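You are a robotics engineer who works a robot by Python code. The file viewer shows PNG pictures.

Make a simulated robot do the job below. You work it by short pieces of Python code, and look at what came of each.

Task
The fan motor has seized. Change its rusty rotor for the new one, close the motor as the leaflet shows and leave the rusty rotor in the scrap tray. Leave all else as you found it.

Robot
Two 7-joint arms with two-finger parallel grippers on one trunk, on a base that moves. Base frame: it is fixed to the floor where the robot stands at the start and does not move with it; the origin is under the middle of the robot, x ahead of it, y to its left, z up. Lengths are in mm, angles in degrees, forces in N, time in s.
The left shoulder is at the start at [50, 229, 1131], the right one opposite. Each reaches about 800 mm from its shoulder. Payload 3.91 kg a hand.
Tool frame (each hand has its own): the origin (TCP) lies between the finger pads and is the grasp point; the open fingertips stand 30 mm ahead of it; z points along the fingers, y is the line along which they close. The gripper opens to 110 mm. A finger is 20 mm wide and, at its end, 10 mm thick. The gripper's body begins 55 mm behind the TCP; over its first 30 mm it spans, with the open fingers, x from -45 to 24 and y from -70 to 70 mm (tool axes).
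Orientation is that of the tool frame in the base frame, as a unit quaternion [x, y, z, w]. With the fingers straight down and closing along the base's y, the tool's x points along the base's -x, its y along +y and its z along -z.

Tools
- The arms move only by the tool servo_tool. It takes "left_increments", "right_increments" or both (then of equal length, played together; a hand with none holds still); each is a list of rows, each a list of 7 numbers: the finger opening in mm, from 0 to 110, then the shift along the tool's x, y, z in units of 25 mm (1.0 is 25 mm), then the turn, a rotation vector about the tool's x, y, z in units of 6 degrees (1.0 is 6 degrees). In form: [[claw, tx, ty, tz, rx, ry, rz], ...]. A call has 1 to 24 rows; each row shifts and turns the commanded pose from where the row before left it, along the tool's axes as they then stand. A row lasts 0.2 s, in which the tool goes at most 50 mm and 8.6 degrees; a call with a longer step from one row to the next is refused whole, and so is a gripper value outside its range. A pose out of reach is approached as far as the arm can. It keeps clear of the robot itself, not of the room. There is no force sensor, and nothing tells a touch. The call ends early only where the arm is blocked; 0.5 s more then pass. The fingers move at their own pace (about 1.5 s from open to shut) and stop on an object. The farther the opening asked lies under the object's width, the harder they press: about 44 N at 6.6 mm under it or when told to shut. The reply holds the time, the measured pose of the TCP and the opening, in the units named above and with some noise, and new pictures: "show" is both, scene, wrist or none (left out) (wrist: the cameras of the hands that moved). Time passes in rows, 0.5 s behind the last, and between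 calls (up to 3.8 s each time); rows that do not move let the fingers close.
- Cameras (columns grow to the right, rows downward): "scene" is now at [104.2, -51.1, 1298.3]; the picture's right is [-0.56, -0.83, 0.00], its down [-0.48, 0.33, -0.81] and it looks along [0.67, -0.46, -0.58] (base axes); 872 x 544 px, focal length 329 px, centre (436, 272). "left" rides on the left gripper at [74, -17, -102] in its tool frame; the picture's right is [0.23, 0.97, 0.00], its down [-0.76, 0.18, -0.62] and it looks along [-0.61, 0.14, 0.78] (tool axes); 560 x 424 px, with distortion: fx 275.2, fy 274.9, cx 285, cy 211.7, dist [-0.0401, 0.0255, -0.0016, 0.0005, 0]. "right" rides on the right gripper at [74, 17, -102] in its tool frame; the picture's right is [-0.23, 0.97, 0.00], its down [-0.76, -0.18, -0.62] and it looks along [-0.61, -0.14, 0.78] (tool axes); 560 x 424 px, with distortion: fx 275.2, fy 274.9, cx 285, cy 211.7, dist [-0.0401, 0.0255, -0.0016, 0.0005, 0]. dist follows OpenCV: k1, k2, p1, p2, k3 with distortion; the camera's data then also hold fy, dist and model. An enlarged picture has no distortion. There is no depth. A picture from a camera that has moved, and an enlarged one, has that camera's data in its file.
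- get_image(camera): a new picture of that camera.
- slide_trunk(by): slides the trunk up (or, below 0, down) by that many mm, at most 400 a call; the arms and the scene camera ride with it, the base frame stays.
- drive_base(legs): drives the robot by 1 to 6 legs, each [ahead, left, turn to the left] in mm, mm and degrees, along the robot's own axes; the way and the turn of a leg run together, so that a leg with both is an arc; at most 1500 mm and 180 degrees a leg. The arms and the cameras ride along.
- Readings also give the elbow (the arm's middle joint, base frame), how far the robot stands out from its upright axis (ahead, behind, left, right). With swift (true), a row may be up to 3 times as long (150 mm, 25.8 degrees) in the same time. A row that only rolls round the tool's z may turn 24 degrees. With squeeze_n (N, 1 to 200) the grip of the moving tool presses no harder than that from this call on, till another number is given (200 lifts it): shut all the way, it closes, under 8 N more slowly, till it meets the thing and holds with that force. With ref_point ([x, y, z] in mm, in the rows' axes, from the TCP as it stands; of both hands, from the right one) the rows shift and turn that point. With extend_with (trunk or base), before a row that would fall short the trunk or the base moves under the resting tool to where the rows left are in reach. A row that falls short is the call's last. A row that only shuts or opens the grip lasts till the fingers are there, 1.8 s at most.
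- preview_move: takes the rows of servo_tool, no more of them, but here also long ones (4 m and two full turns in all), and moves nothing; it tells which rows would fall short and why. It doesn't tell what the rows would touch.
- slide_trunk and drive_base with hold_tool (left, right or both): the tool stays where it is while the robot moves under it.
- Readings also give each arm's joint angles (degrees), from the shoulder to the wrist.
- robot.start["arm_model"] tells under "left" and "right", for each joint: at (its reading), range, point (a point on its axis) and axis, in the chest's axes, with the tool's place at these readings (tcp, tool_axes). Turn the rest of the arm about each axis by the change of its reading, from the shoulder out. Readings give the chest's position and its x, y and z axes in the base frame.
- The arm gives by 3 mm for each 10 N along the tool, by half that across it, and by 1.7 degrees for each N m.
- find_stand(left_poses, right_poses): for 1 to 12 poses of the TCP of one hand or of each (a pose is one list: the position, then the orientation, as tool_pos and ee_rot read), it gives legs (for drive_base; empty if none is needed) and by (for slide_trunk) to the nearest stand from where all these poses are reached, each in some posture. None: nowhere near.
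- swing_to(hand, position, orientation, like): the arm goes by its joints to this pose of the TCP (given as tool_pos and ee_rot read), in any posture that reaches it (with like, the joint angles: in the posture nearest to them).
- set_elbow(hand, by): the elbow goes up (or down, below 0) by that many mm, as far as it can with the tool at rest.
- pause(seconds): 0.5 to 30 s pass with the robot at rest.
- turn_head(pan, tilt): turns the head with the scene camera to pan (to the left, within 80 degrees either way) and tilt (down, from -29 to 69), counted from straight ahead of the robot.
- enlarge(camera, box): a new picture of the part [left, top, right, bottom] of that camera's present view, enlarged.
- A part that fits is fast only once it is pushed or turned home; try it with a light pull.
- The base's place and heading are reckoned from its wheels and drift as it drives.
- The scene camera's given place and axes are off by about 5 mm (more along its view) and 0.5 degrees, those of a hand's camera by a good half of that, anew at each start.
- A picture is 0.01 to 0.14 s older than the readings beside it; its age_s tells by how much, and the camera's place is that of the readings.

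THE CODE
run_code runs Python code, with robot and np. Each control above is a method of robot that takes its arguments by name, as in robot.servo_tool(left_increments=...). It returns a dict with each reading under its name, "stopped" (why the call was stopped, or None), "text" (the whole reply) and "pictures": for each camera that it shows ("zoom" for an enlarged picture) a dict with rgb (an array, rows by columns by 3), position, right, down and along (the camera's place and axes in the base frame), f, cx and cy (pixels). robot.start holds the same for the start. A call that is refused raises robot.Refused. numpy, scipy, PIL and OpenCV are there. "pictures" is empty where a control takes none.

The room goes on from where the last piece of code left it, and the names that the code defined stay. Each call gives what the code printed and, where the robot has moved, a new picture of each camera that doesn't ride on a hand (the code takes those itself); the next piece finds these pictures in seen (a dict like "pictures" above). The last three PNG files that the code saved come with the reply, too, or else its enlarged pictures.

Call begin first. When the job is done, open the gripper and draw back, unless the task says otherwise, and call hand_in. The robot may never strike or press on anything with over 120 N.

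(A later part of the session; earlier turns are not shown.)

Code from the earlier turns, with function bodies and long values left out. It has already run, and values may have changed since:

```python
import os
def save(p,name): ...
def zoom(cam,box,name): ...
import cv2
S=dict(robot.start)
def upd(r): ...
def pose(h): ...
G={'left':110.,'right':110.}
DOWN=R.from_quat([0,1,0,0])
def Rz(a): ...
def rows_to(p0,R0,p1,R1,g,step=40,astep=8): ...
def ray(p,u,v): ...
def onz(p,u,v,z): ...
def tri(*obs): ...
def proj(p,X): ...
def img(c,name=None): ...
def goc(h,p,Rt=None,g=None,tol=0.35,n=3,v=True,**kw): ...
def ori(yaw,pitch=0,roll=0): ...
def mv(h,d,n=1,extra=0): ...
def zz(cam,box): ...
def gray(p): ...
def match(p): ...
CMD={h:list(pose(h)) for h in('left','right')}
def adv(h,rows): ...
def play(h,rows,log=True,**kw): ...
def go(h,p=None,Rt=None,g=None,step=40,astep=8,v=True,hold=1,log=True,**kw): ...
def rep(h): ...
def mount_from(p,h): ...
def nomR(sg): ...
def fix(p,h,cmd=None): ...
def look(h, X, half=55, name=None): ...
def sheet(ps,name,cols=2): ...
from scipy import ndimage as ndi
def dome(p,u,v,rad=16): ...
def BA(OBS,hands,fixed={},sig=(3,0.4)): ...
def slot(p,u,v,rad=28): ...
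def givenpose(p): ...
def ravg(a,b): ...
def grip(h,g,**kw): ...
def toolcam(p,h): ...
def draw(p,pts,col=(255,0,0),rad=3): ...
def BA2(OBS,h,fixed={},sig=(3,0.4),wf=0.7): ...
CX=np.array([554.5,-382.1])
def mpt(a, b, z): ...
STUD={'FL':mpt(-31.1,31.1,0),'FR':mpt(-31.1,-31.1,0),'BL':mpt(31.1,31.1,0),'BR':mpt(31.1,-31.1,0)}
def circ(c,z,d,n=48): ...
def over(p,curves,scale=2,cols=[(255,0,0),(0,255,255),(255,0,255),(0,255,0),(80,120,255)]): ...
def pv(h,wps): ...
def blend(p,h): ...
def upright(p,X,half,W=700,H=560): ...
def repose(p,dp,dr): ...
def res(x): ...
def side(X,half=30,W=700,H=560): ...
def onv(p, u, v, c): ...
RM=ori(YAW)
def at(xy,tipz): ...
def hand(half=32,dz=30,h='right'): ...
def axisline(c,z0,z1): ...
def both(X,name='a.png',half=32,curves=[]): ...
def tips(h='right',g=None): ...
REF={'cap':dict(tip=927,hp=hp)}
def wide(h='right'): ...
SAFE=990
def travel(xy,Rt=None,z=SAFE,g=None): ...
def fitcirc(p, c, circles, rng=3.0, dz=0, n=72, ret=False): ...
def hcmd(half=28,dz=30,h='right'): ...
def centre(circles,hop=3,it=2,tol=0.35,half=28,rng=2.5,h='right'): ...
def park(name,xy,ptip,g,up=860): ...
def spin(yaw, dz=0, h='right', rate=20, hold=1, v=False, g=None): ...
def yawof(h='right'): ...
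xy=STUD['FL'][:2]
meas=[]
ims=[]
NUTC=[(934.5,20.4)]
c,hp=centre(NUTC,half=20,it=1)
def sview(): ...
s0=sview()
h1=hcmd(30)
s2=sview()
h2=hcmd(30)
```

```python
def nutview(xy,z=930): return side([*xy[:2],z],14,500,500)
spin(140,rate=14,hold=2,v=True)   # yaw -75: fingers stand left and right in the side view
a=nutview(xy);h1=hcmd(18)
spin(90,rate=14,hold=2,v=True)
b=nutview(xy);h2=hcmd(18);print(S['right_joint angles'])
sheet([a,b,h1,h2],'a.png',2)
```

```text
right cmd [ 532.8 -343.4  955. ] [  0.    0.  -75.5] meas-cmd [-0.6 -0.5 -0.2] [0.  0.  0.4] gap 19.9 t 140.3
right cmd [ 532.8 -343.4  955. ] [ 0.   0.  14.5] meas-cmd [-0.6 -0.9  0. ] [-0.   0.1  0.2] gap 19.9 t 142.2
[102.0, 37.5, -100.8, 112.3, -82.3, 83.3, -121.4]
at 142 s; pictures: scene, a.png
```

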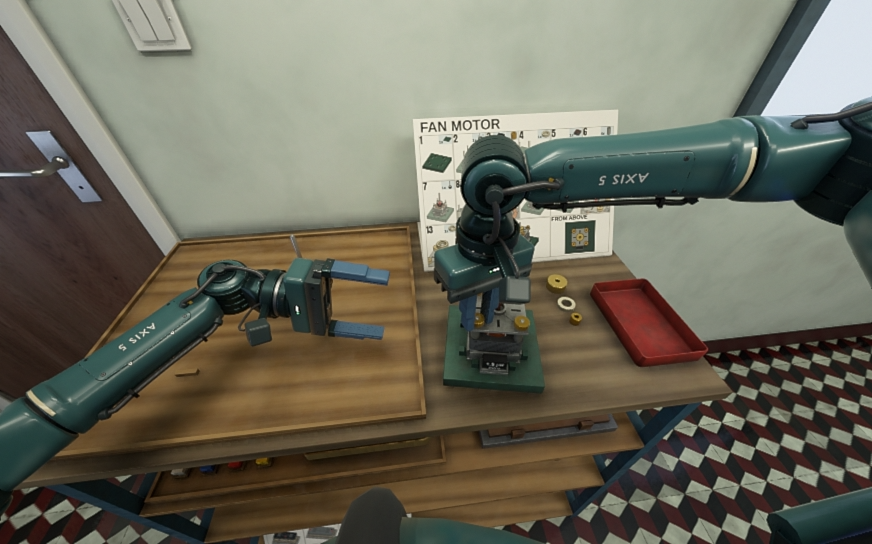

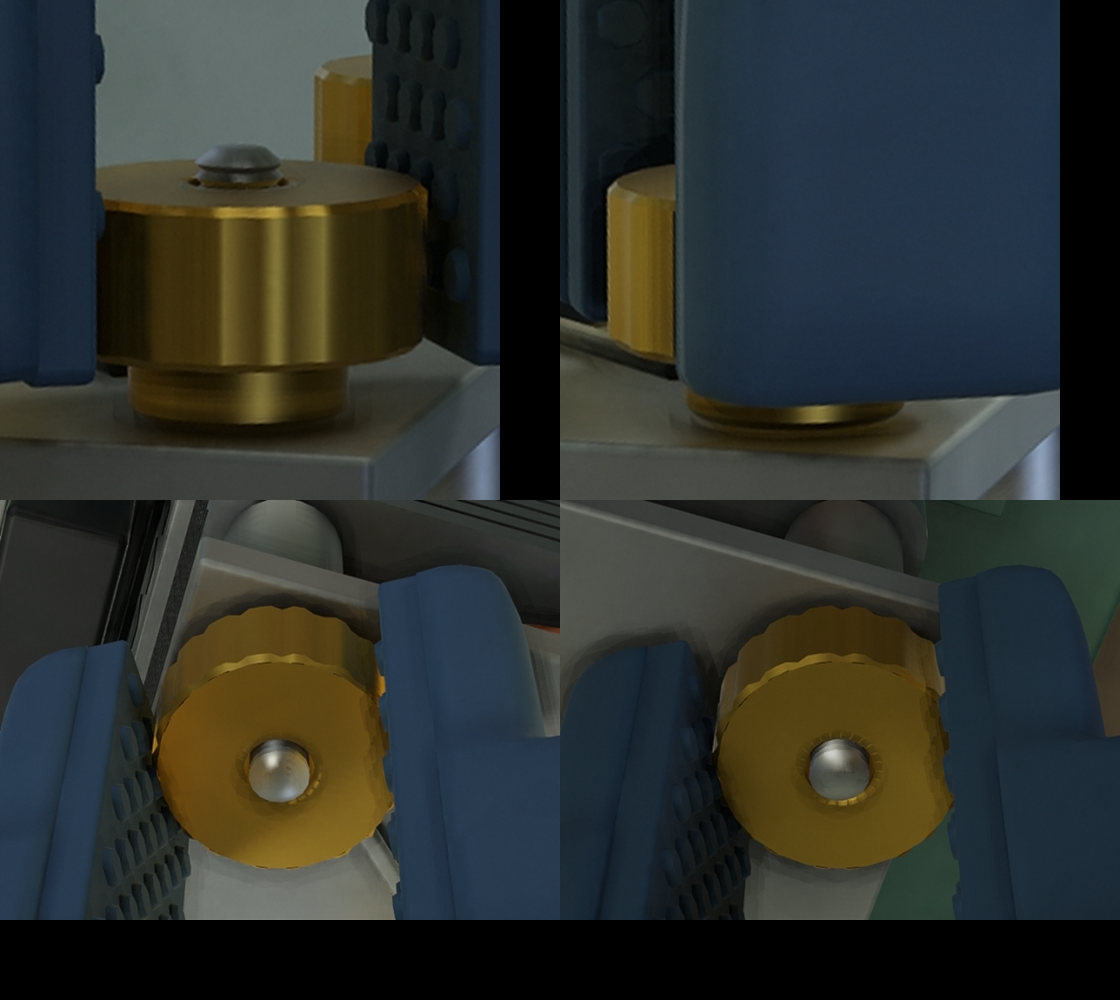

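```python
p=CMD['right'][0].copy()
a=nutview(xy)
go('right',p+[0,0,2.8],hold=2)
b=nutview(xy);h2=hcmd(18)
go('right',p+[0,0,0.7],hold=1)
grip('right',28)
spin(-270,hold=2,v=True)
c_=nutview(xy)
sheet([a,b,c_],'a.png',3);print(S['right_joint angles'])
```

```text
right cmd [ 532.8 -343.4  957.8] [ 0.   0.  14.5] meas-cmd [-0.6 -1.  -2.8] [-0.   0.1  0.1] gap 19.9 t 142.9
right cmd [ 532.8 -343.4  955.7] [ 0.   0.  14.5] meas-cmd [-0.5 -0.9 -0.7] [-0.   0.1 -0. ] gap 19.9 t 143.4
right cmd [ 532.8 -343.4  955.7] [  0.    0.  104.5] meas-cmd [-0.9 -0.8 -0.7] [-0.1 -0.2 -0.1] gap 27.6 t 147.7
[114.4, 34.2, -115.5, 112.6, -75.2, 72.6, 147.2]
at 148 s; pictures: scene, a.png
```

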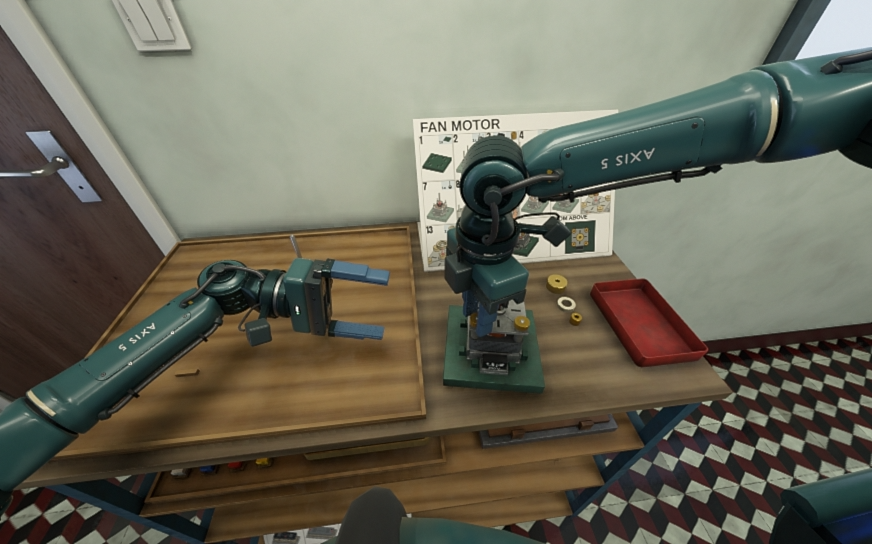

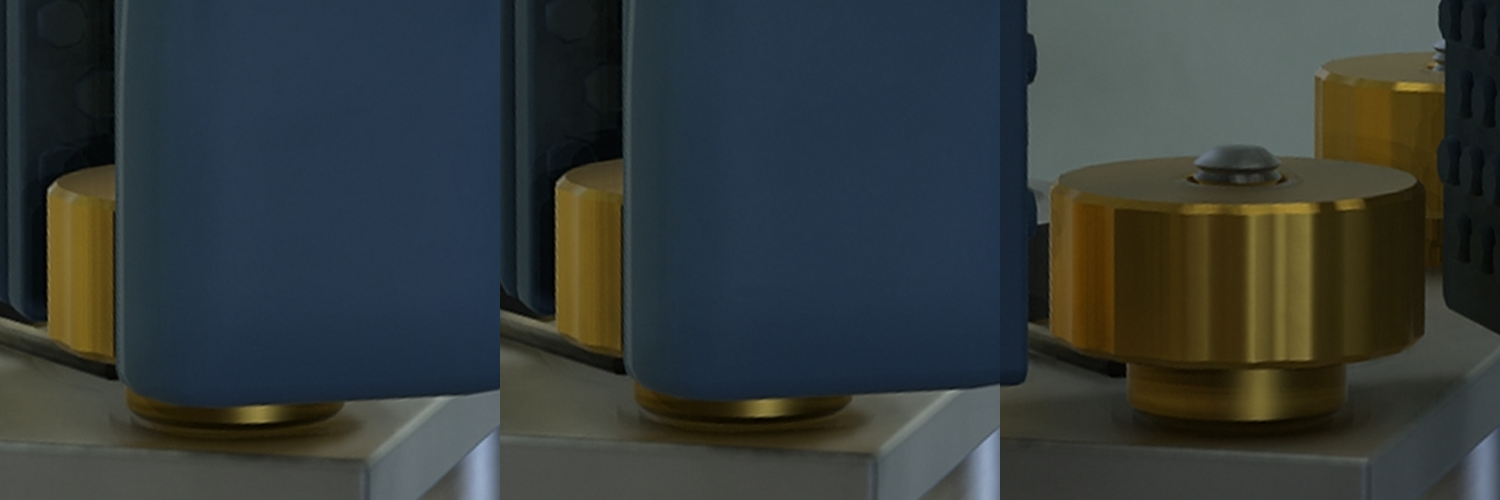

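```python
def fingerz(xy,z):
    q=side([*xy[:2],z],12,400,400);im=q['rgb'].astype(int)
    m=(im[...,2]>im[...,0]*1.35+3)
    m=cv2.morphologyEx(m.astype(np.uint8),cv2.MORPH_OPEN,np.ones((5,5)))>0
    lab,n=ndi.label(m);top=set(np.unique(lab[2]))-{0};m=np.isin(lab,list(top))
    cols=np.where(m.any(0))[0]
    low=np.array([np.where(m[:,c])[0].max() for c in cols])
    return z-(np.percentile(low,85)-200)*24/400,q
def stroke_off(xy,ang=300,pitch=0.8,pull=1.6):
    p=CMD['right'][0].copy()
    grip('right',0,squeeze_n=30);gap=S['right_finger_gap']
    spin(ang,rate=20,hold=1)
    dz=pitch*ang/360;z=p[2]-30
    z1,q1=fingerz(xy,z+3)
    go('right',p+[0,0,dz+pull],hold=2,v=False,log=False)
    z2,q2=fingerz(xy,z+3)
    print('gap',gap,'finger z',round(z1,2),'-> pulled',round(z2,2),'d',round(z2-z1,2),'t',S['t'])
    return z2-z1,p+[0,0,dz],q1,q2
def reset(pn,ang=-300):
    grip('right',28)
    go('right',pn,hold=0,v=False,log=False)
    spin(ang,rate=23,hold=1)
ims=[];turned={'FL':270}
for i in range(3):
    d,pn,q1,q2=stroke_off(xy);turned['FL']+=300
    if d>1.3: print('free?');ims+=[q1,q2];break
    reset(pn);ims.append(nutview(xy))
sheet(ims,'a.png',3)
```

```text
gap 19.9 finger z 922.36 -> pulled 922.7 d 0.34 t 153.4
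gap 19.8 finger z 923.25 -> pulled 923.55 d 0.3 t 162.7
gap 20.0 finger z 924.33 -> pulled 924.39 d 0.06 t 171.9
at 177 s; pictures: scene, a.png
```

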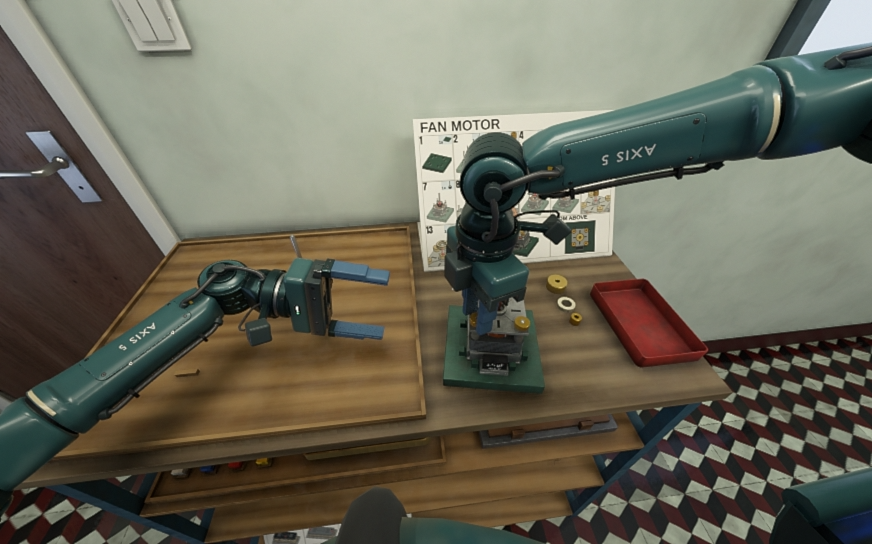

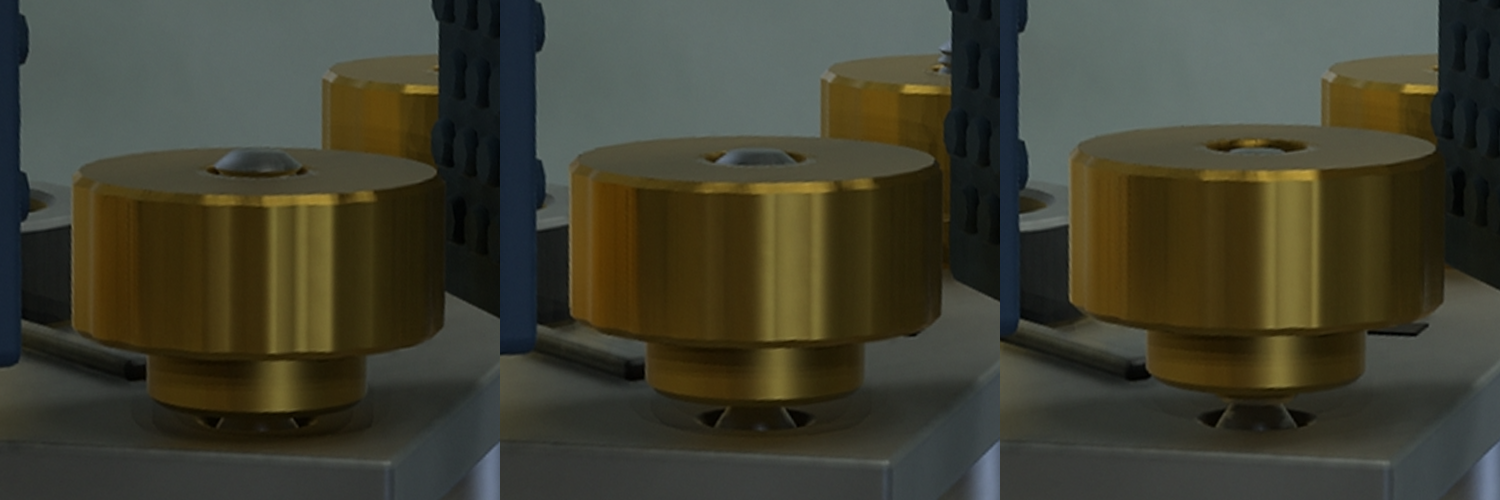

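```python
import time; t0=time.time()
def recentre():
    p=CMD['right'][0];zt=p[2]-30+9.5
    return centre([(zt,20.4)],half=20,it=1,tol=0.6,hop=2.5)
ims=[]
for i in range(4):
    recentre()
    d,pn,q1,q2=stroke_off(xy);turned['FL']+=300
    if d>1.3: print('free?');ims+=[q1,q2];break
    reset(pn);ims.append(nutview(xy,932))
sheet(ims,'a.png',4);print(turned,time.time()-t0);rep('right')
```

```text
  centre off [-0.64 -1.66] score 8.7
  centre off [0.62 1.1 ] score 9.8
gap 19.9 finger z 924.58 -> pulled 926.74 d 2.16 t 182.8
free?
{'FL': 1470} 20.701024055480957
right cmd [ 532.2 -345.1  960. ] [ 0.   0.  44.5] meas-cmd [-0.6 -0.7 -0.8] [ 0.   0.  -0.1] gap 19.9 t 182.8
at 183 s; pictures: scene, a.png
```

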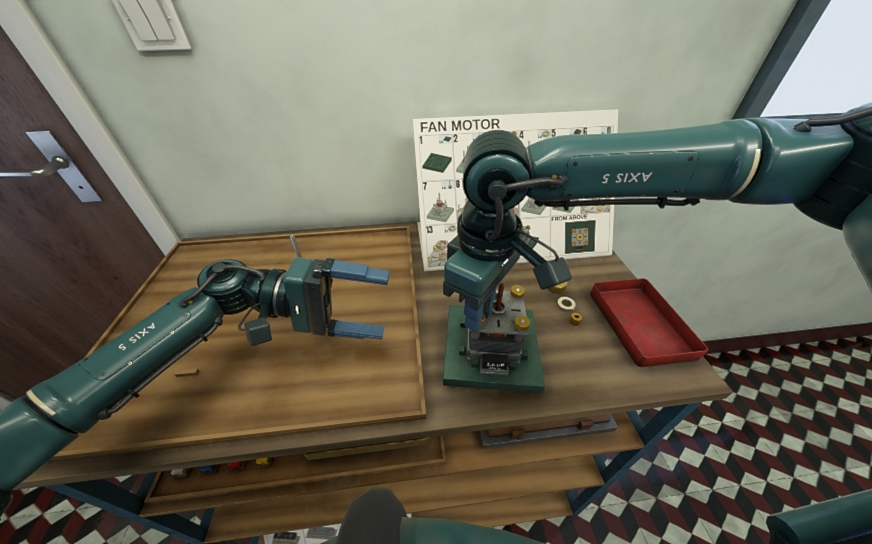

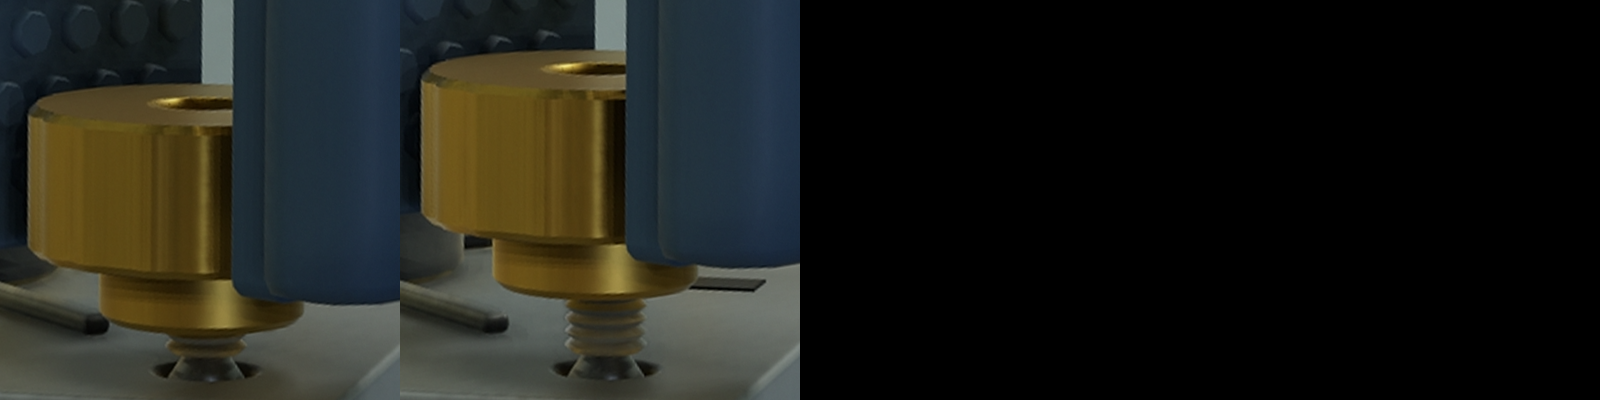

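```python
p=CMD['right'][0].copy()
go('right',at(p,950),step=3,hold=1)
q=side([*xy,938],20,600,560);save(q,'b.png')
REF['FL']={}
go('right',at(p,SAFE),RM,step=15,hold=0)
park('FL',(548,-546),824.5,30)
```

```text
right cmd [ 532.2 -345.1  980. ] [ 0.   0.  44.5] meas-cmd [-0.8  0.3 -0.3] [ 0.  -0.1 -0.1] gap 19.9 t 184.5
right cmd [ 532.2 -345.1 1020. ] [  0.    0.  -15.5] meas-cmd [-0.3 -2.1  0.4] [-0.  -0.2 -0.2] gap 19.9 t 186.5
right cmd [ 548.  -546.   854.5] [  0.    0.  -15.5] meas-cmd [-0.5 -1.1 -0. ] [-0.  -0.2  0.1] gap 19.9 t 191.2
at 193 s; pictures: scene, b.png, a.png
```

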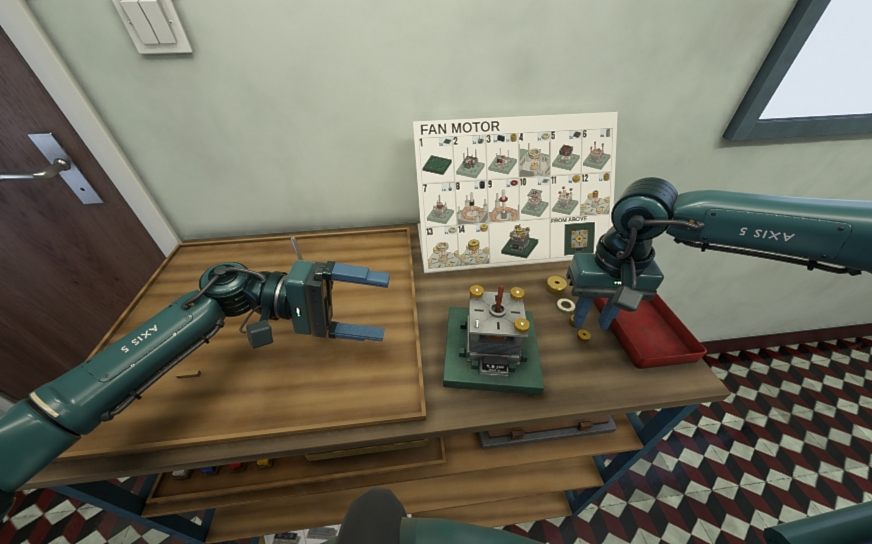

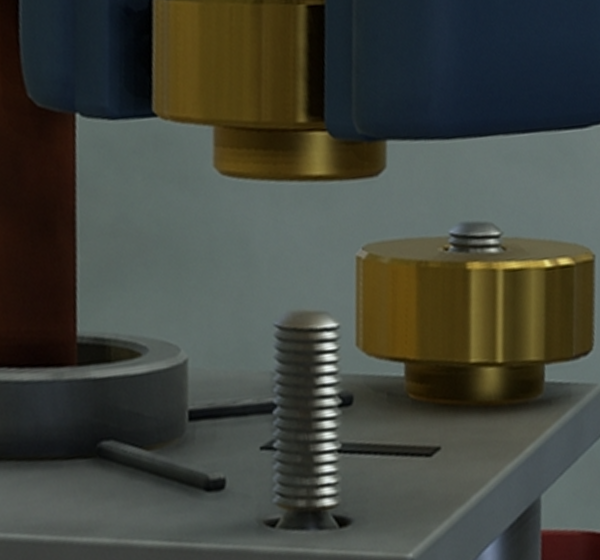

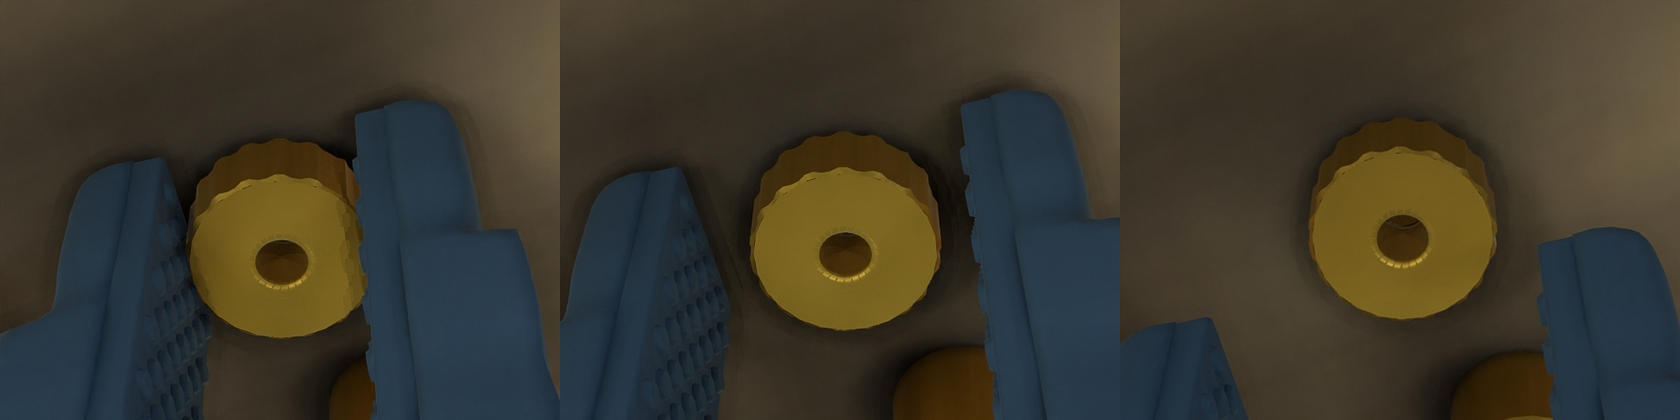

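```python
def centre(circles,hop=3,it=2,tol=0.35,half=28,rng=2.5,h='right',gain=0.75):
    for i in range(it+1):
        p,Rr=CMD[h];hp=hcmd(half,h=h);c,sc_=fitcirc(hp,p[:2],circles,ret=True,rng=rng);e=c-p[:2]
        print('  off',np.round(e,2),'sc',round(sc_,1),end=';')
        if np.linalg.norm(e)<tol or i==it: break
        c2=p[:2]+gain*e
        go(h,[c2[0],c2[1],p[2]+hop],v=False,hold=0,log=False);go(h,[c2[0],c2[1],p[2]],v=False,hold=2)
    print()
    return c,hp
def unscrew(name):
    xy=STUD[name][:2]
    travel(xy,g=30)
    spin(-240,rate=23,hold=0)
    go('right',at(xy,945),step=20,hold=0,v=False)
    go('right',at(xy,938),step=7,hold=2,v=False)
    centre([(934.5,20.4)],half=22,it=1,tol=0.5,rng=3.5)
    go('right',at(CMD['right'][0],925),step=7,hold=2)
    turned[name]=0;ims=[]
    for i in range(7):
        p=CMD['right'][0];c,hp=centre([(p[2]-30+9.5,20.4)],half=20,it=2,tol=0.55,hop=2.5)
        d,pn,q1,q2=stroke_off(xy);turned[name]+=300
        if d>1.5: print('free',turned[name]);ims+=[q1,q2];break
        grip('right',28);spin(-300,rate=23,hold=0)
        go('right',pn+[0,0,3],hold=0,v=False,log=False);go('right',pn,hold=2,v=False,log=False)
    sheet(ims+[sview()],'a.png',3)
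    return d>1.5
ok=unscrew('BR');print(ok);rep('right')
```

```text
off [0.1  0.88] sc 8.8;  off [0.22 0.46] sc 9.3;
right cmd [ 576.2 -419.7  955. ] [  0.    0.  104.5] meas-cmd [-1.4 -3.   1. ] [ 0.1 -0.1 -0.1] gap 29.8 t 202.0
  off [ 1.28 -0.7 ] sc 8.5;  off [0.38 0.62] sc 8.5;  off [-0.22 -0.52] sc 8.6;
gap 19.8 finger z 923.68 -> pulled 924.04 d 0.36 t 209.4
  off [-1.3   0.14] sc 9.7;  off [-0.28 -1.  ] sc 8.6;  off [0.02 0.62] sc 8.9;
gap 19.9 finger z 924.47 -> pulled 924.35 d -0.12 t 222.0
  off [-0.22 -1.  ] sc 9.4;  off [0.08 0.02] sc 9.4;
gap 19.8 finger z 925.13 -> pulled 925.31 d 0.18 t 233.4
  off [0.32 1.22] sc 9.2;  off [0.26 0.08] sc 10.0;
gap 19.8 finger z 925.44 -> pulled 925.44 d 0.0 t 244.7
  off [ 0.62 -0.94] sc 9.2;  off [-0.1   0.02] sc 10.1;
gap 20.0 finger z 927.19 -> pulled 927.61 d 0.42 t 256.4
  off [ 1.4  -0.34] sc 10.0;  off [-0.1  0.5] sc 9.4;
gap 19.7 finger z 926.23 -> pulled 927.91 d 1.68 t 267.9
free 1800
True
right cmd [ 577.9 -421.2  960.6] [ 0.   0.  44.5] meas-cmd [-2.3 -1.  -0.6] [0.  0.3 0.1] gap 19.7 t 267.9
at 268 s; pictures: scene
```

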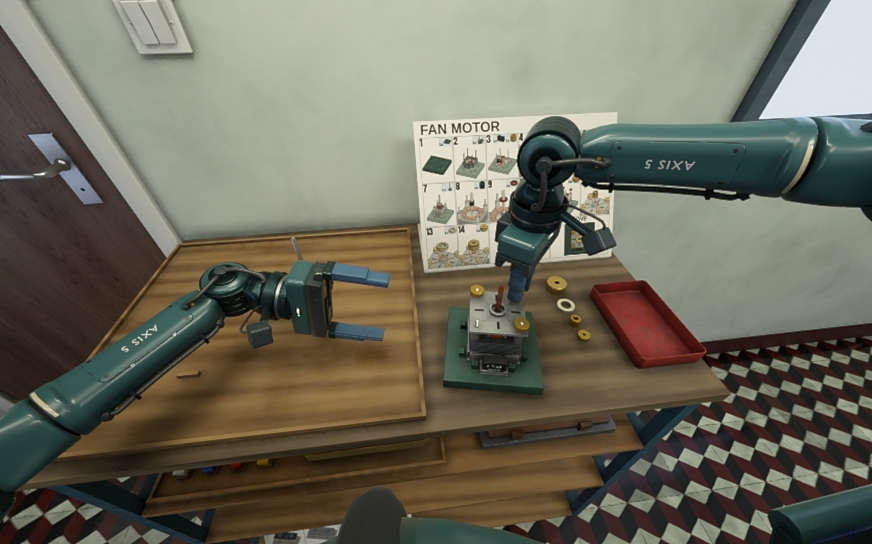

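View /workdir/runs/start0/a.png

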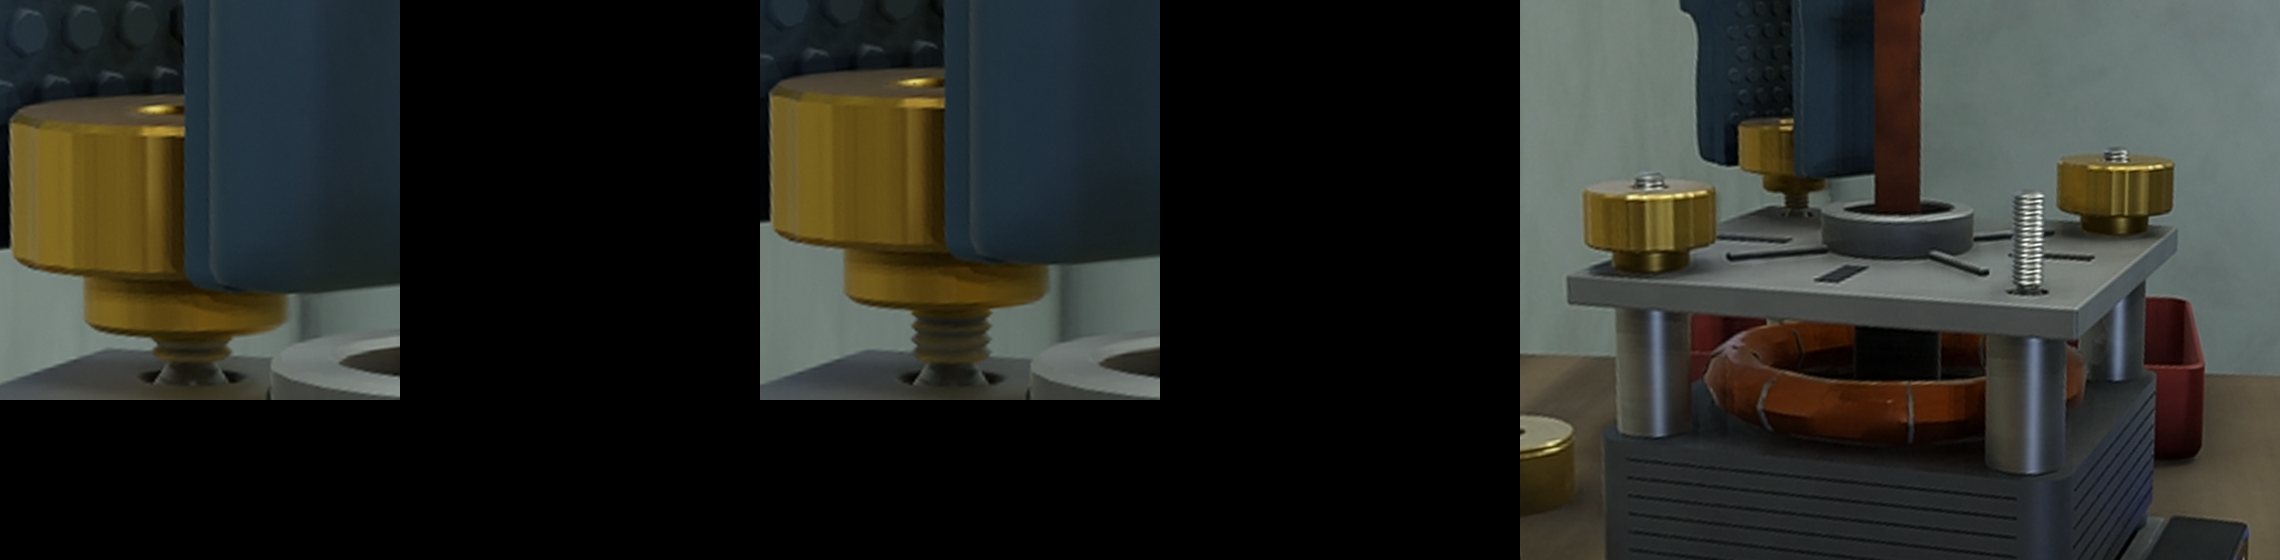

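```python
def nut_away(name,xy,ptip):
    p=CMD['right'][0].copy()
    go('right',at(p,946),step=3,hold=0,v=False)
    REF[name]={}
    go('right',at(p,SAFE),RM,step=15,hold=0,v=False)
    park(name,xy,ptip,30)
REF['FL']['ptip']=823.5
nut_away('BR',(515,-544),824.3)
os.replace('a.png','b.png')
ok=unscrew('FR');print(ok);rep('right')
```

```text
right cmd [ 515.  -544.   854.3] [  0.    0.  -15.5] meas-cmd [-0.2 -0.5 -0.3] [-0.1 -0.1 -0. ] gap 19.7 t 275.7
  off [ 1.   -0.68] sc 9.6;  off [-0.08 -0.38] sc 9.6;
right cmd [ 517.  -404.3  955. ] [  0.    0.  104.5] meas-cmd [-1.2 -2.1  1.3] [ 0.2  0.  -0.3] gap 30.0 t 286.9
  off [ 0.8 -0.7] sc 9.2;  off [-0.34  0.68] sc 9.5;  off [-0.4  -0.28] sc 9.5;
gap 20.1 finger z 923.8 -> pulled 924.04 d 0.24 t 294.8
  off [-0.52 -1.06] sc 8.9;  off [0.56 0.14] sc 9.0;  off [-0.58  0.68] sc 8.9;
gap 19.9 finger z 925.31 -> pulled 925.13 d -0.18 t 307.5
  off [-0.34  0.2 ] sc 9.6;
gap 19.8 finger z 925.79 -> pulled 925.61 d -0.18 t 317.4
  off [-0.4  -0.22] sc 9.4;
gap 19.9 finger z 926.16 -> pulled 926.58 d 0.42 t 328.1
  off [-0.64  0.68] sc 9.9;  off [ 0.8  -0.46] sc 9.8;  off [-0.22  0.68] sc 9.7;
gap 19.9 finger z 927.19 -> pulled 927.91 d 0.72 t 340.5
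  off [ 0.2  -0.34] sc 9.6;
gap 20.0 finger z 926.65 -> pulled 928.03 d 1.38 t 350.7
  off [-0.76 -0.28] sc 9.7;  off [ 0.2  -0.76] sc 10.0;  off [-0.64  0.38] sc 9.8;
gap 19.8 finger z 928.16 -> pulled 928.82 d 0.66 t 363.2
False
right cmd [ 517.  -405.6  959.7] [  0.    0.  104.5] meas-cmd [-2.2 -1.8  0.2] [ 0.2  0.1 -0.4] gap 27.9 t 368.5
at 369 s; pictures: scene, b.png
```

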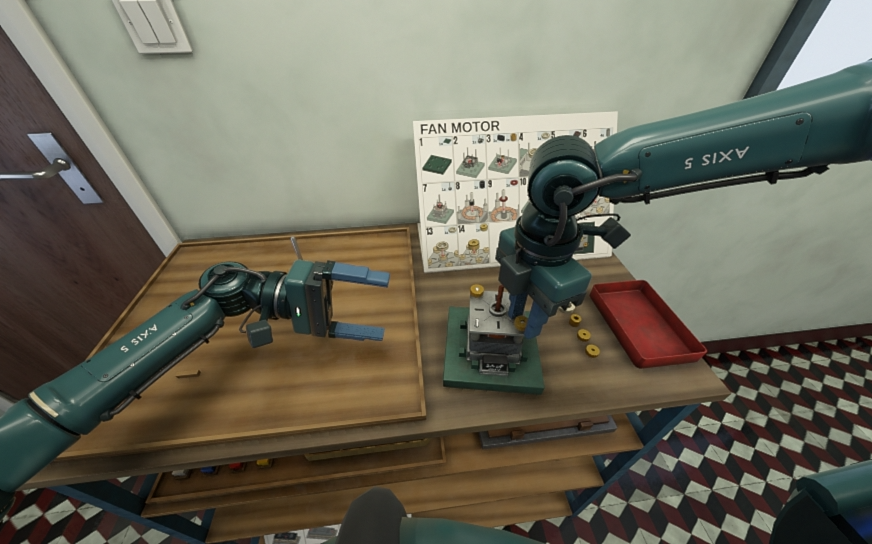

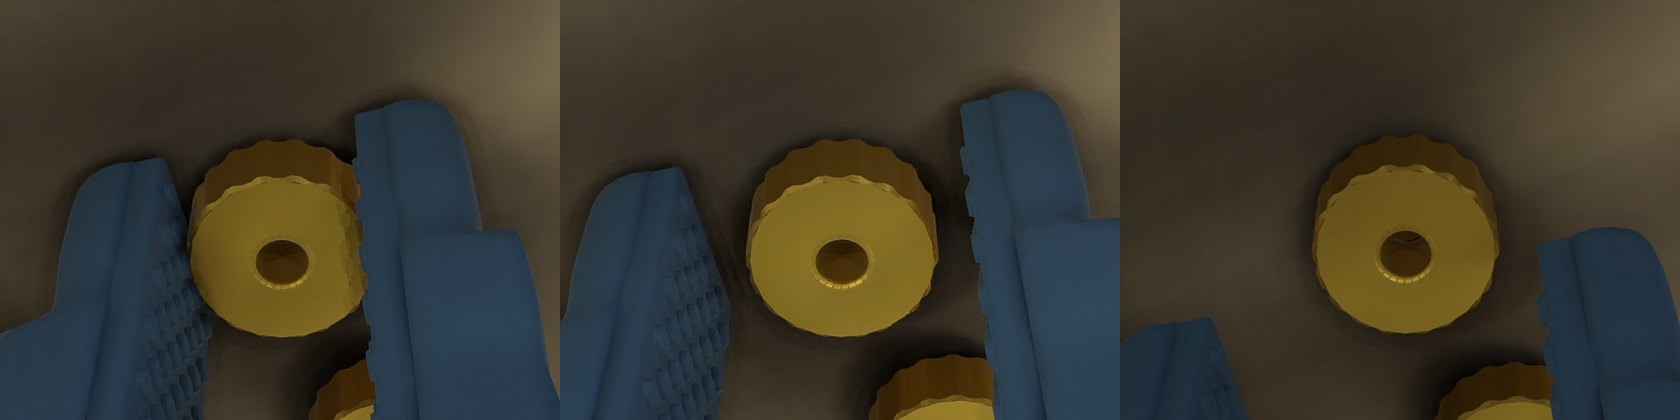

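```python
xy=STUD['FR'][:2]
a=nutview(xy)
p=CMD['right'][0].copy();go('right',at(p,928),hold=2)
centre([(937.3,20.4)],half=20,it=1,tol=0.55,hop=2.5)
grip('right',0,squeeze_n=20)
p=CMD['right'][0].copy();go('right',at(p,932),hold=2)
b=nutview(xy)
sheet([a,b,sview()],'a.png',3)
```

```text
right cmd [ 517.  -405.6  958. ] [  0.    0.  104.5] meas-cmd [-1.5 -2.2  0.2] [ 0.2  0.1 -0.4] gap 27.9 t 369.2
  off [1.22 0.44] sc 8.7;  off [-0.28  0.44] sc 9.2;
right cmd [ 518.  -405.3  962. ] [  0.    0.  104.5] meas-cmd [-1.3 -1.6  1.2] [ 0.2  0.  -0.4] gap 20.0 t 372.3
at 372 s; pictures: scene
```

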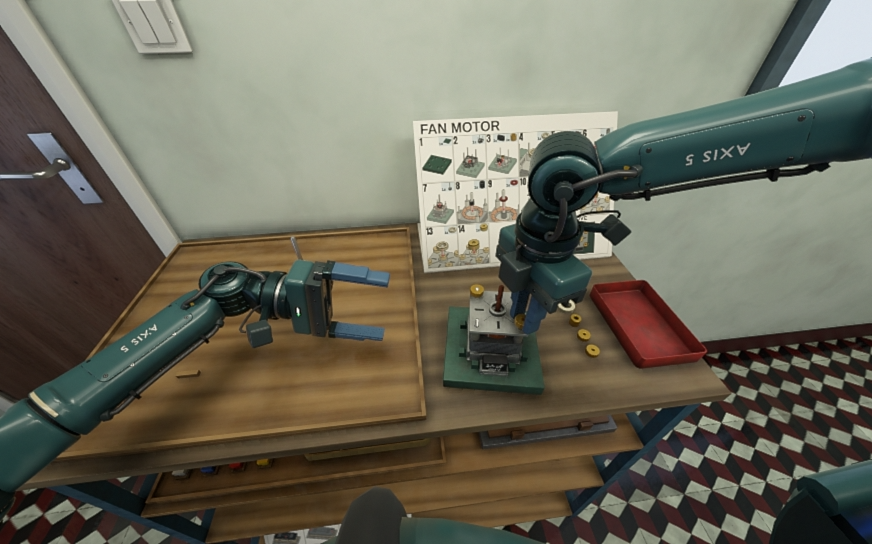

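View /workdir/runs/start0/a.png

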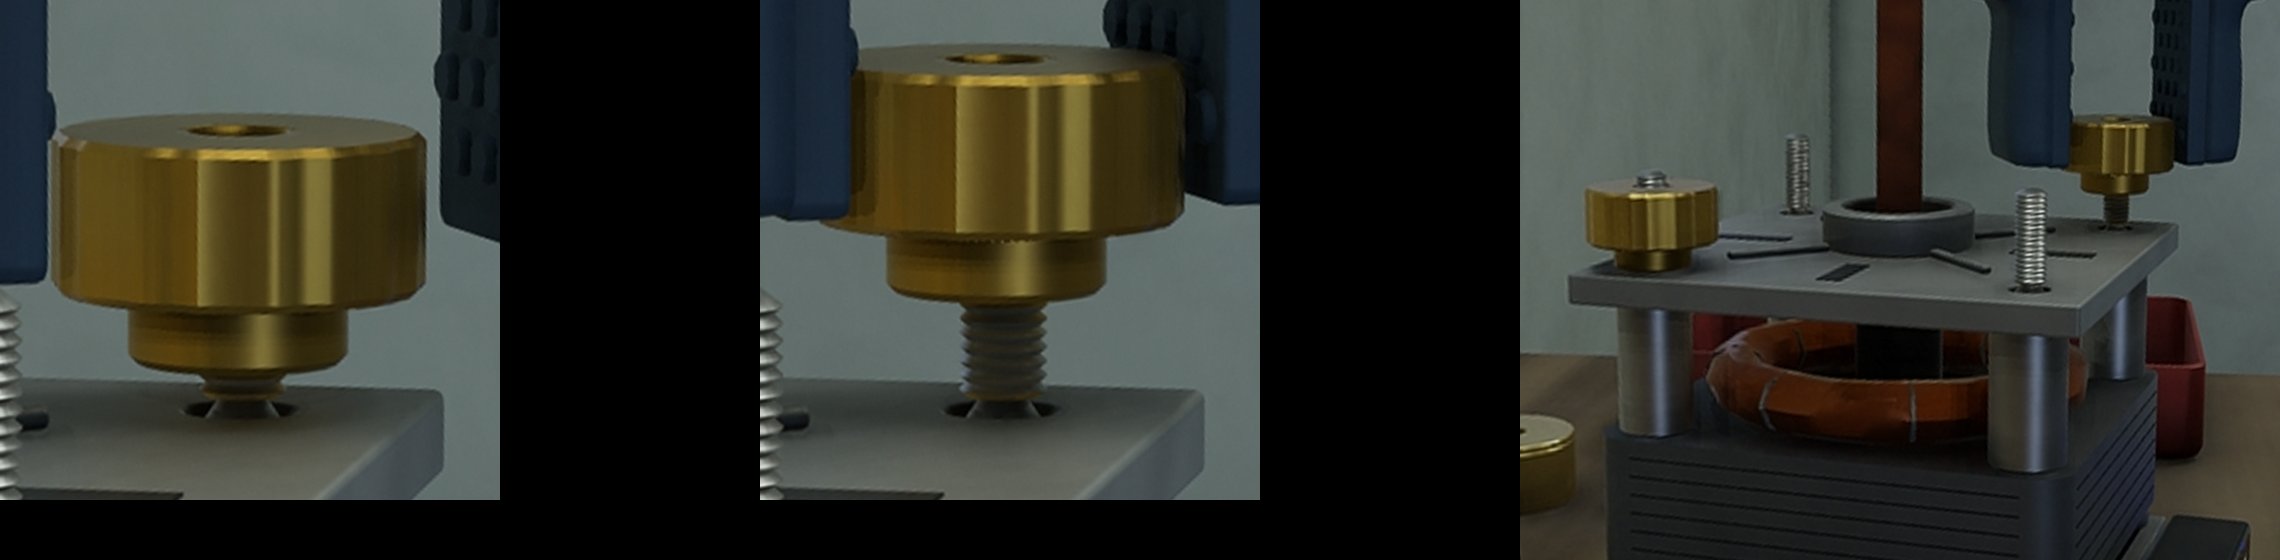

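```python
p=CMD['right'][0].copy()
go('right',at(p,946),step=3,hold=0,v=False);go('right',at(p,SAFE),step=20,hold=0,v=False)
spin(240,rate=23,hold=0)
REF['FR']={}
park('FR',(482,-542),823.7,30)
os.replace('a.png','b.png')
name='BL';xy=STUD[name][:2]
travel(xy,g=30)
spin(-240,rate=23,hold=0)
go('right',at(xy,945),step=20,hold=0,v=False)
go('right',at(xy,938),step=7,hold=2,v=False)
centre([(934.5,20.4)],half=22,it=1,tol=0.5,rng=3.5)
go('right',at(CMD['right'][0],925),step=7,hold=2)
for i in range(5):
    p=CMD['right'][0];c,hp=centre([(p[2]-30+9.5,20.4)],half=20,it=1,tol=0.7,hop=2.5)
    p=CMD['right'][0].copy()
    grip('right',0,squeeze_n=30);spin(300,rate=20,hold=1);pn=p+[0,0,0.67]
    if i==4: break
    grip('right',28);spin(-300,rate=23,hold=0)
    go('right',pn+[0,0,3],hold=0,v=False,log=False);go('right',pn,hold=2,v=False,log=False)
a=nutview(xy)
go('right',at(pn,931.5),hold=2)
sheet([a,nutview(xy)],'a.png',2);save(sview(),'c.png')
```

```text
right cmd [ 482.  -542.   853.7] [  0.    0.  -15.5] meas-cmd [-0.3 -2.1  1.7] [ 0.   0.  -0.5] gap 20.0 t 381.8
  off [0.58 0.28] sc 8.1;  off [ 0.4  -0.32] sc 8.3;
right cmd [ 593.2 -360.2  955. ] [  0.    0.  104.5] meas-cmd [-1.  -3.9  0.1] [ 0.1  0.1 -0.1] gap 29.8 t 393.3
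  off [0.38 1.52] sc 8.4;  off [ 0.02 -1.78] sc 8.3;
  off [-0.4  -2.08] sc 7.7;  off [-0.28 -0.64] sc 7.9;
  off [-0.28 -0.34] sc 8.1;
  off [-0.58  0.02] sc 7.9;
  off [0.08 0.14] sc 7.9;
right cmd [ 593.2 -360.7  961.5] [ 0.   0.  44.5] meas-cmd [-0.5 -2.1  0.8] [ 0.   0.5 -0.3] gap 20.0 t 438.8
at 439 s; pictures: scene, b.png, a.png, c.png
```

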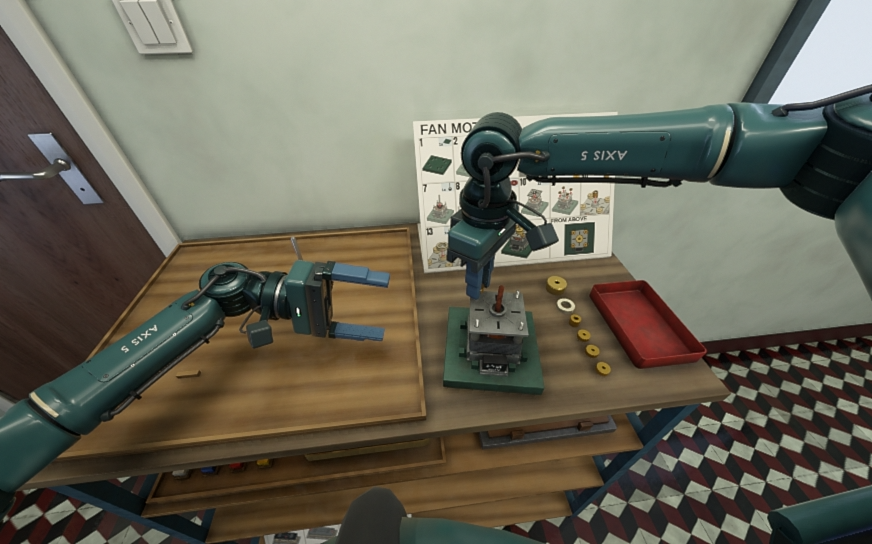

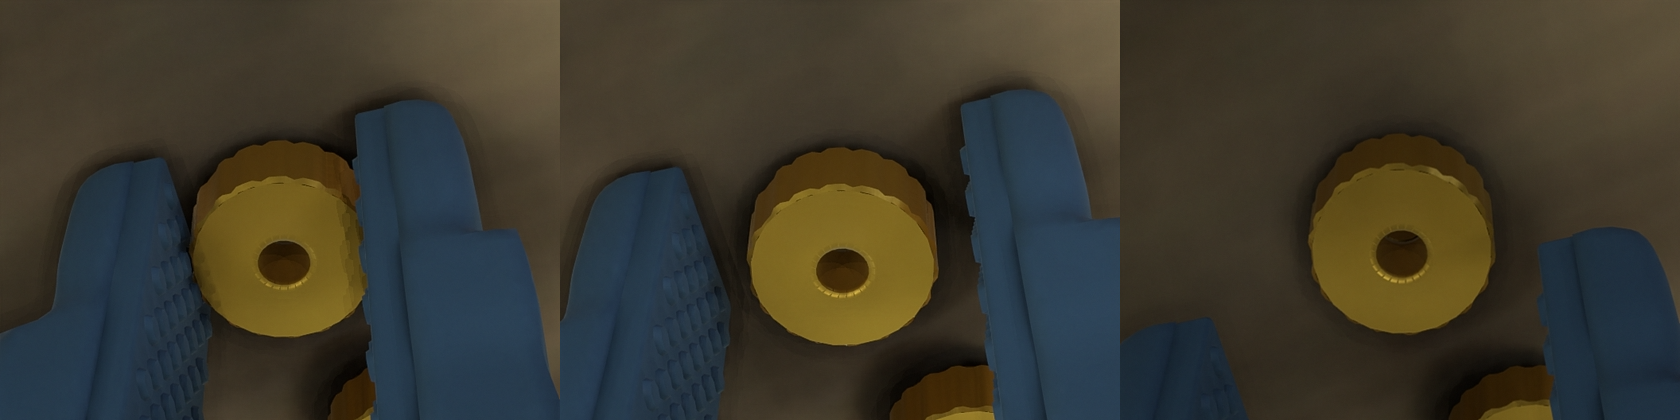

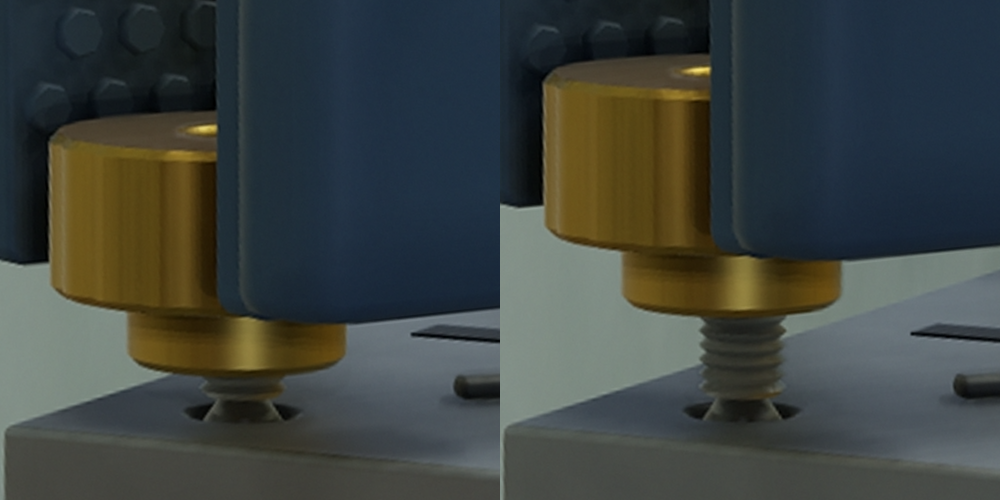

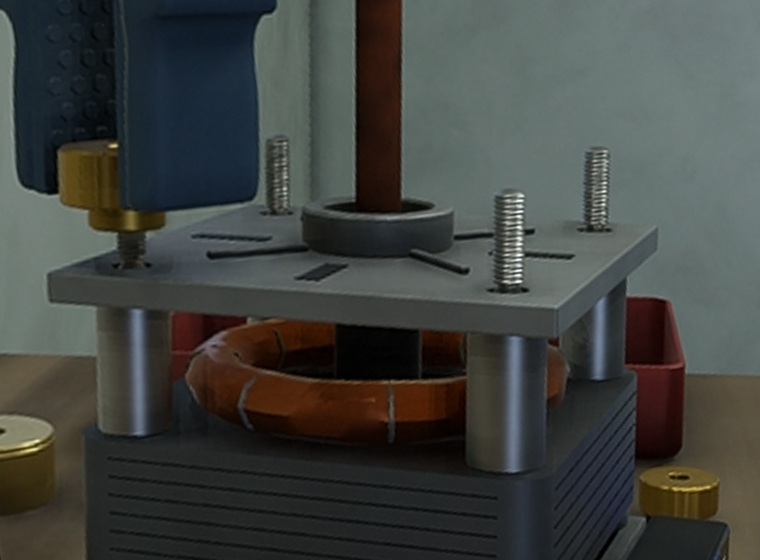

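```python
REF['FR']['ptip']=824.8
nut_away('BL',(450,-538),824.8)
os.replace('a.png','b.png')
travel(CX,g=100)
go('right',at(CX,985),RM,hold=2)
pt=look('right',[*CX,920],55);save(pt,'a.png')
save(wide(),'c.png')
```

```text
right cmd [ 450.  -538.   854.8] [  0.    0.  -15.5] meas-cmd [-2.1 -1.2  0.6] [ 0.1 -0.  -0.5] gap 20.0 t 446.9
right cmd [ 554.5 -382.1 1015. ] [  0.    0.  -15.5] meas-cmd [ 1.1 -1.8  0.5] [ 0.   0.1 -0.4] gap 99.6 t 452.3
at 452 s; pictures: scene, b.png, a.png, c.png
```

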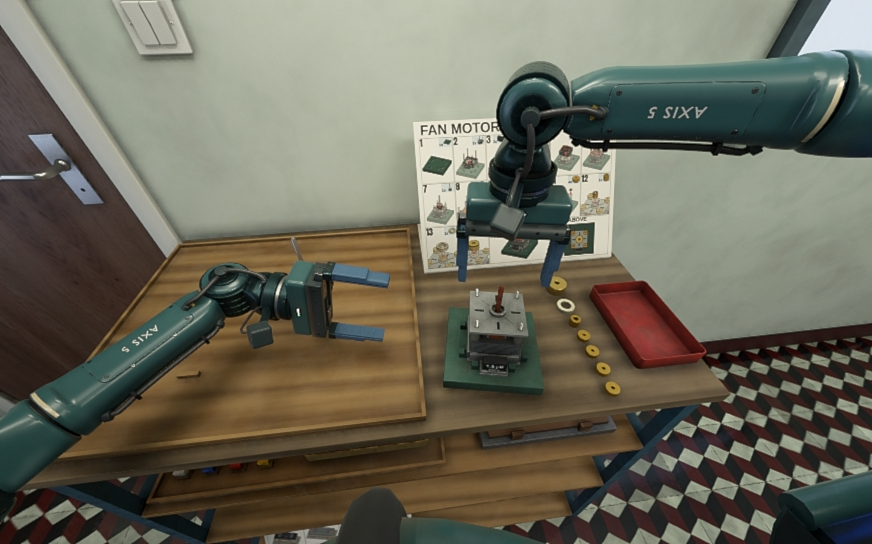

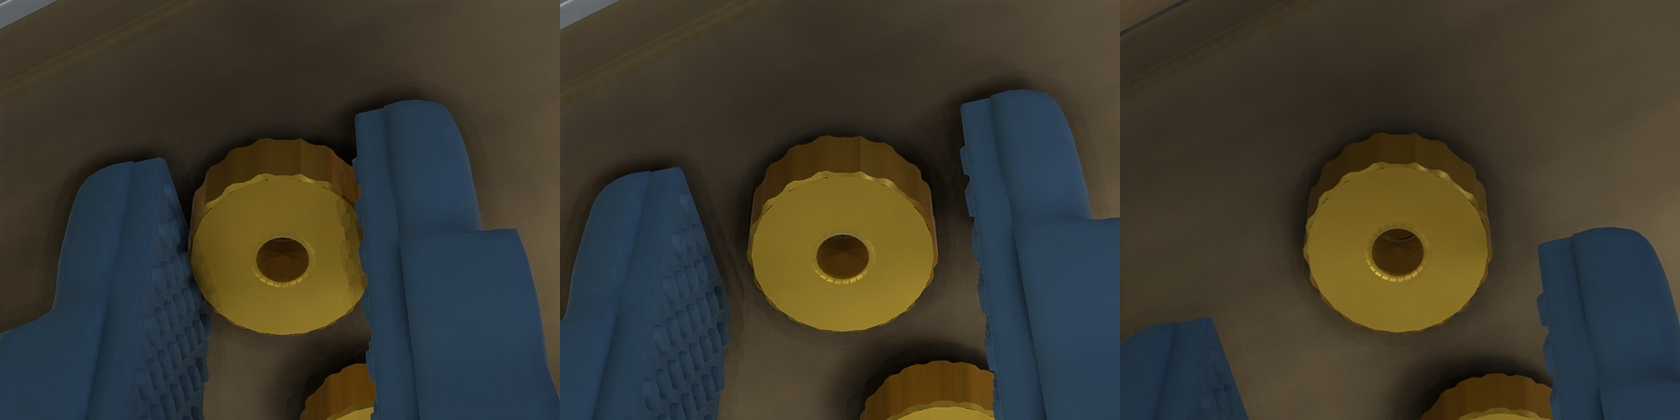

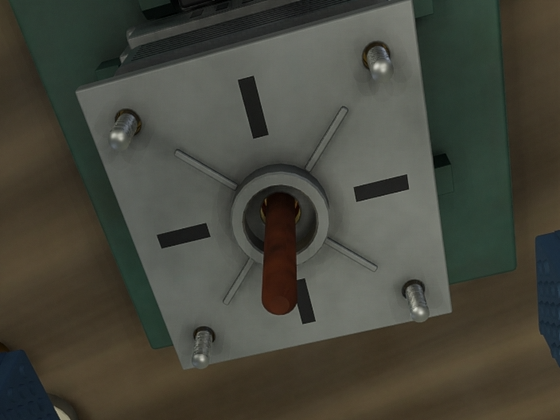

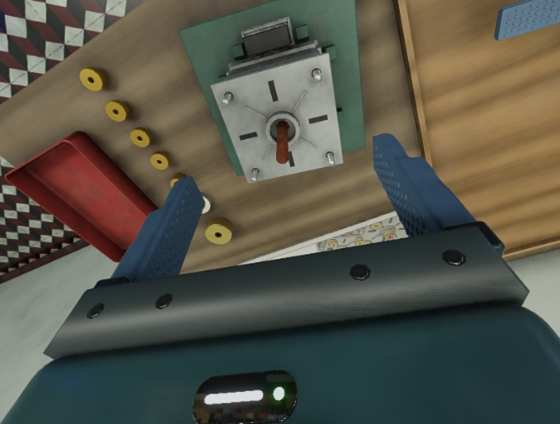

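```python
REF['BL']['ptip']=824.3
REF['plate_top']=pt
go('right',at(CX,945),RM,g=38,step=12,hold=2)
go('right',at(CX,930),RM,step=7,hold=2)
COL=[(928.7,25.2),(928.7,19.8)]
c,hp=centre(COL,half=26,it=2,tol=0.4)
go('right',at(CMD['right'][0],923),RM,step=7,hold=2)
hp=hcmd(26);c=fitcirc(hp,c,COL);print(c-CMD['right'][0][:2])
sheet([side([*CX,928],22,660,525),over(hp,[circ(c,*k) for k in COL],1.25)],'a.png')
```

```text
right cmd [ 554.5 -382.1  975. ] [  0.    0.  -15.5] meas-cmd [ 0.  -2.3 -0.8] [ 0.1  0.2 -0.2] gap 47.4 t 454.0
right cmd [ 554.5 -382.1  960. ] [  0.    0.  -15.5] meas-cmd [ 0.  -2.8  0. ] [ 0.1  0.2 -0.2] gap 38.1 t 455.1
  off [-0.94  0.86] sc 8.0;  off [0.14 0.68] sc 8.0;  off [-0.1  -0.28] sc 7.7;
right cmd [ 553.9 -380.9  953. ] [  0.    0.  -15.5] meas-cmd [ 0.3 -1.2  0.3] [ 0.1  0.2 -0.2] gap 38.1 t 458.2
[ 0.38 -0.64]
at 458 s; pictures: scene, a.png
```

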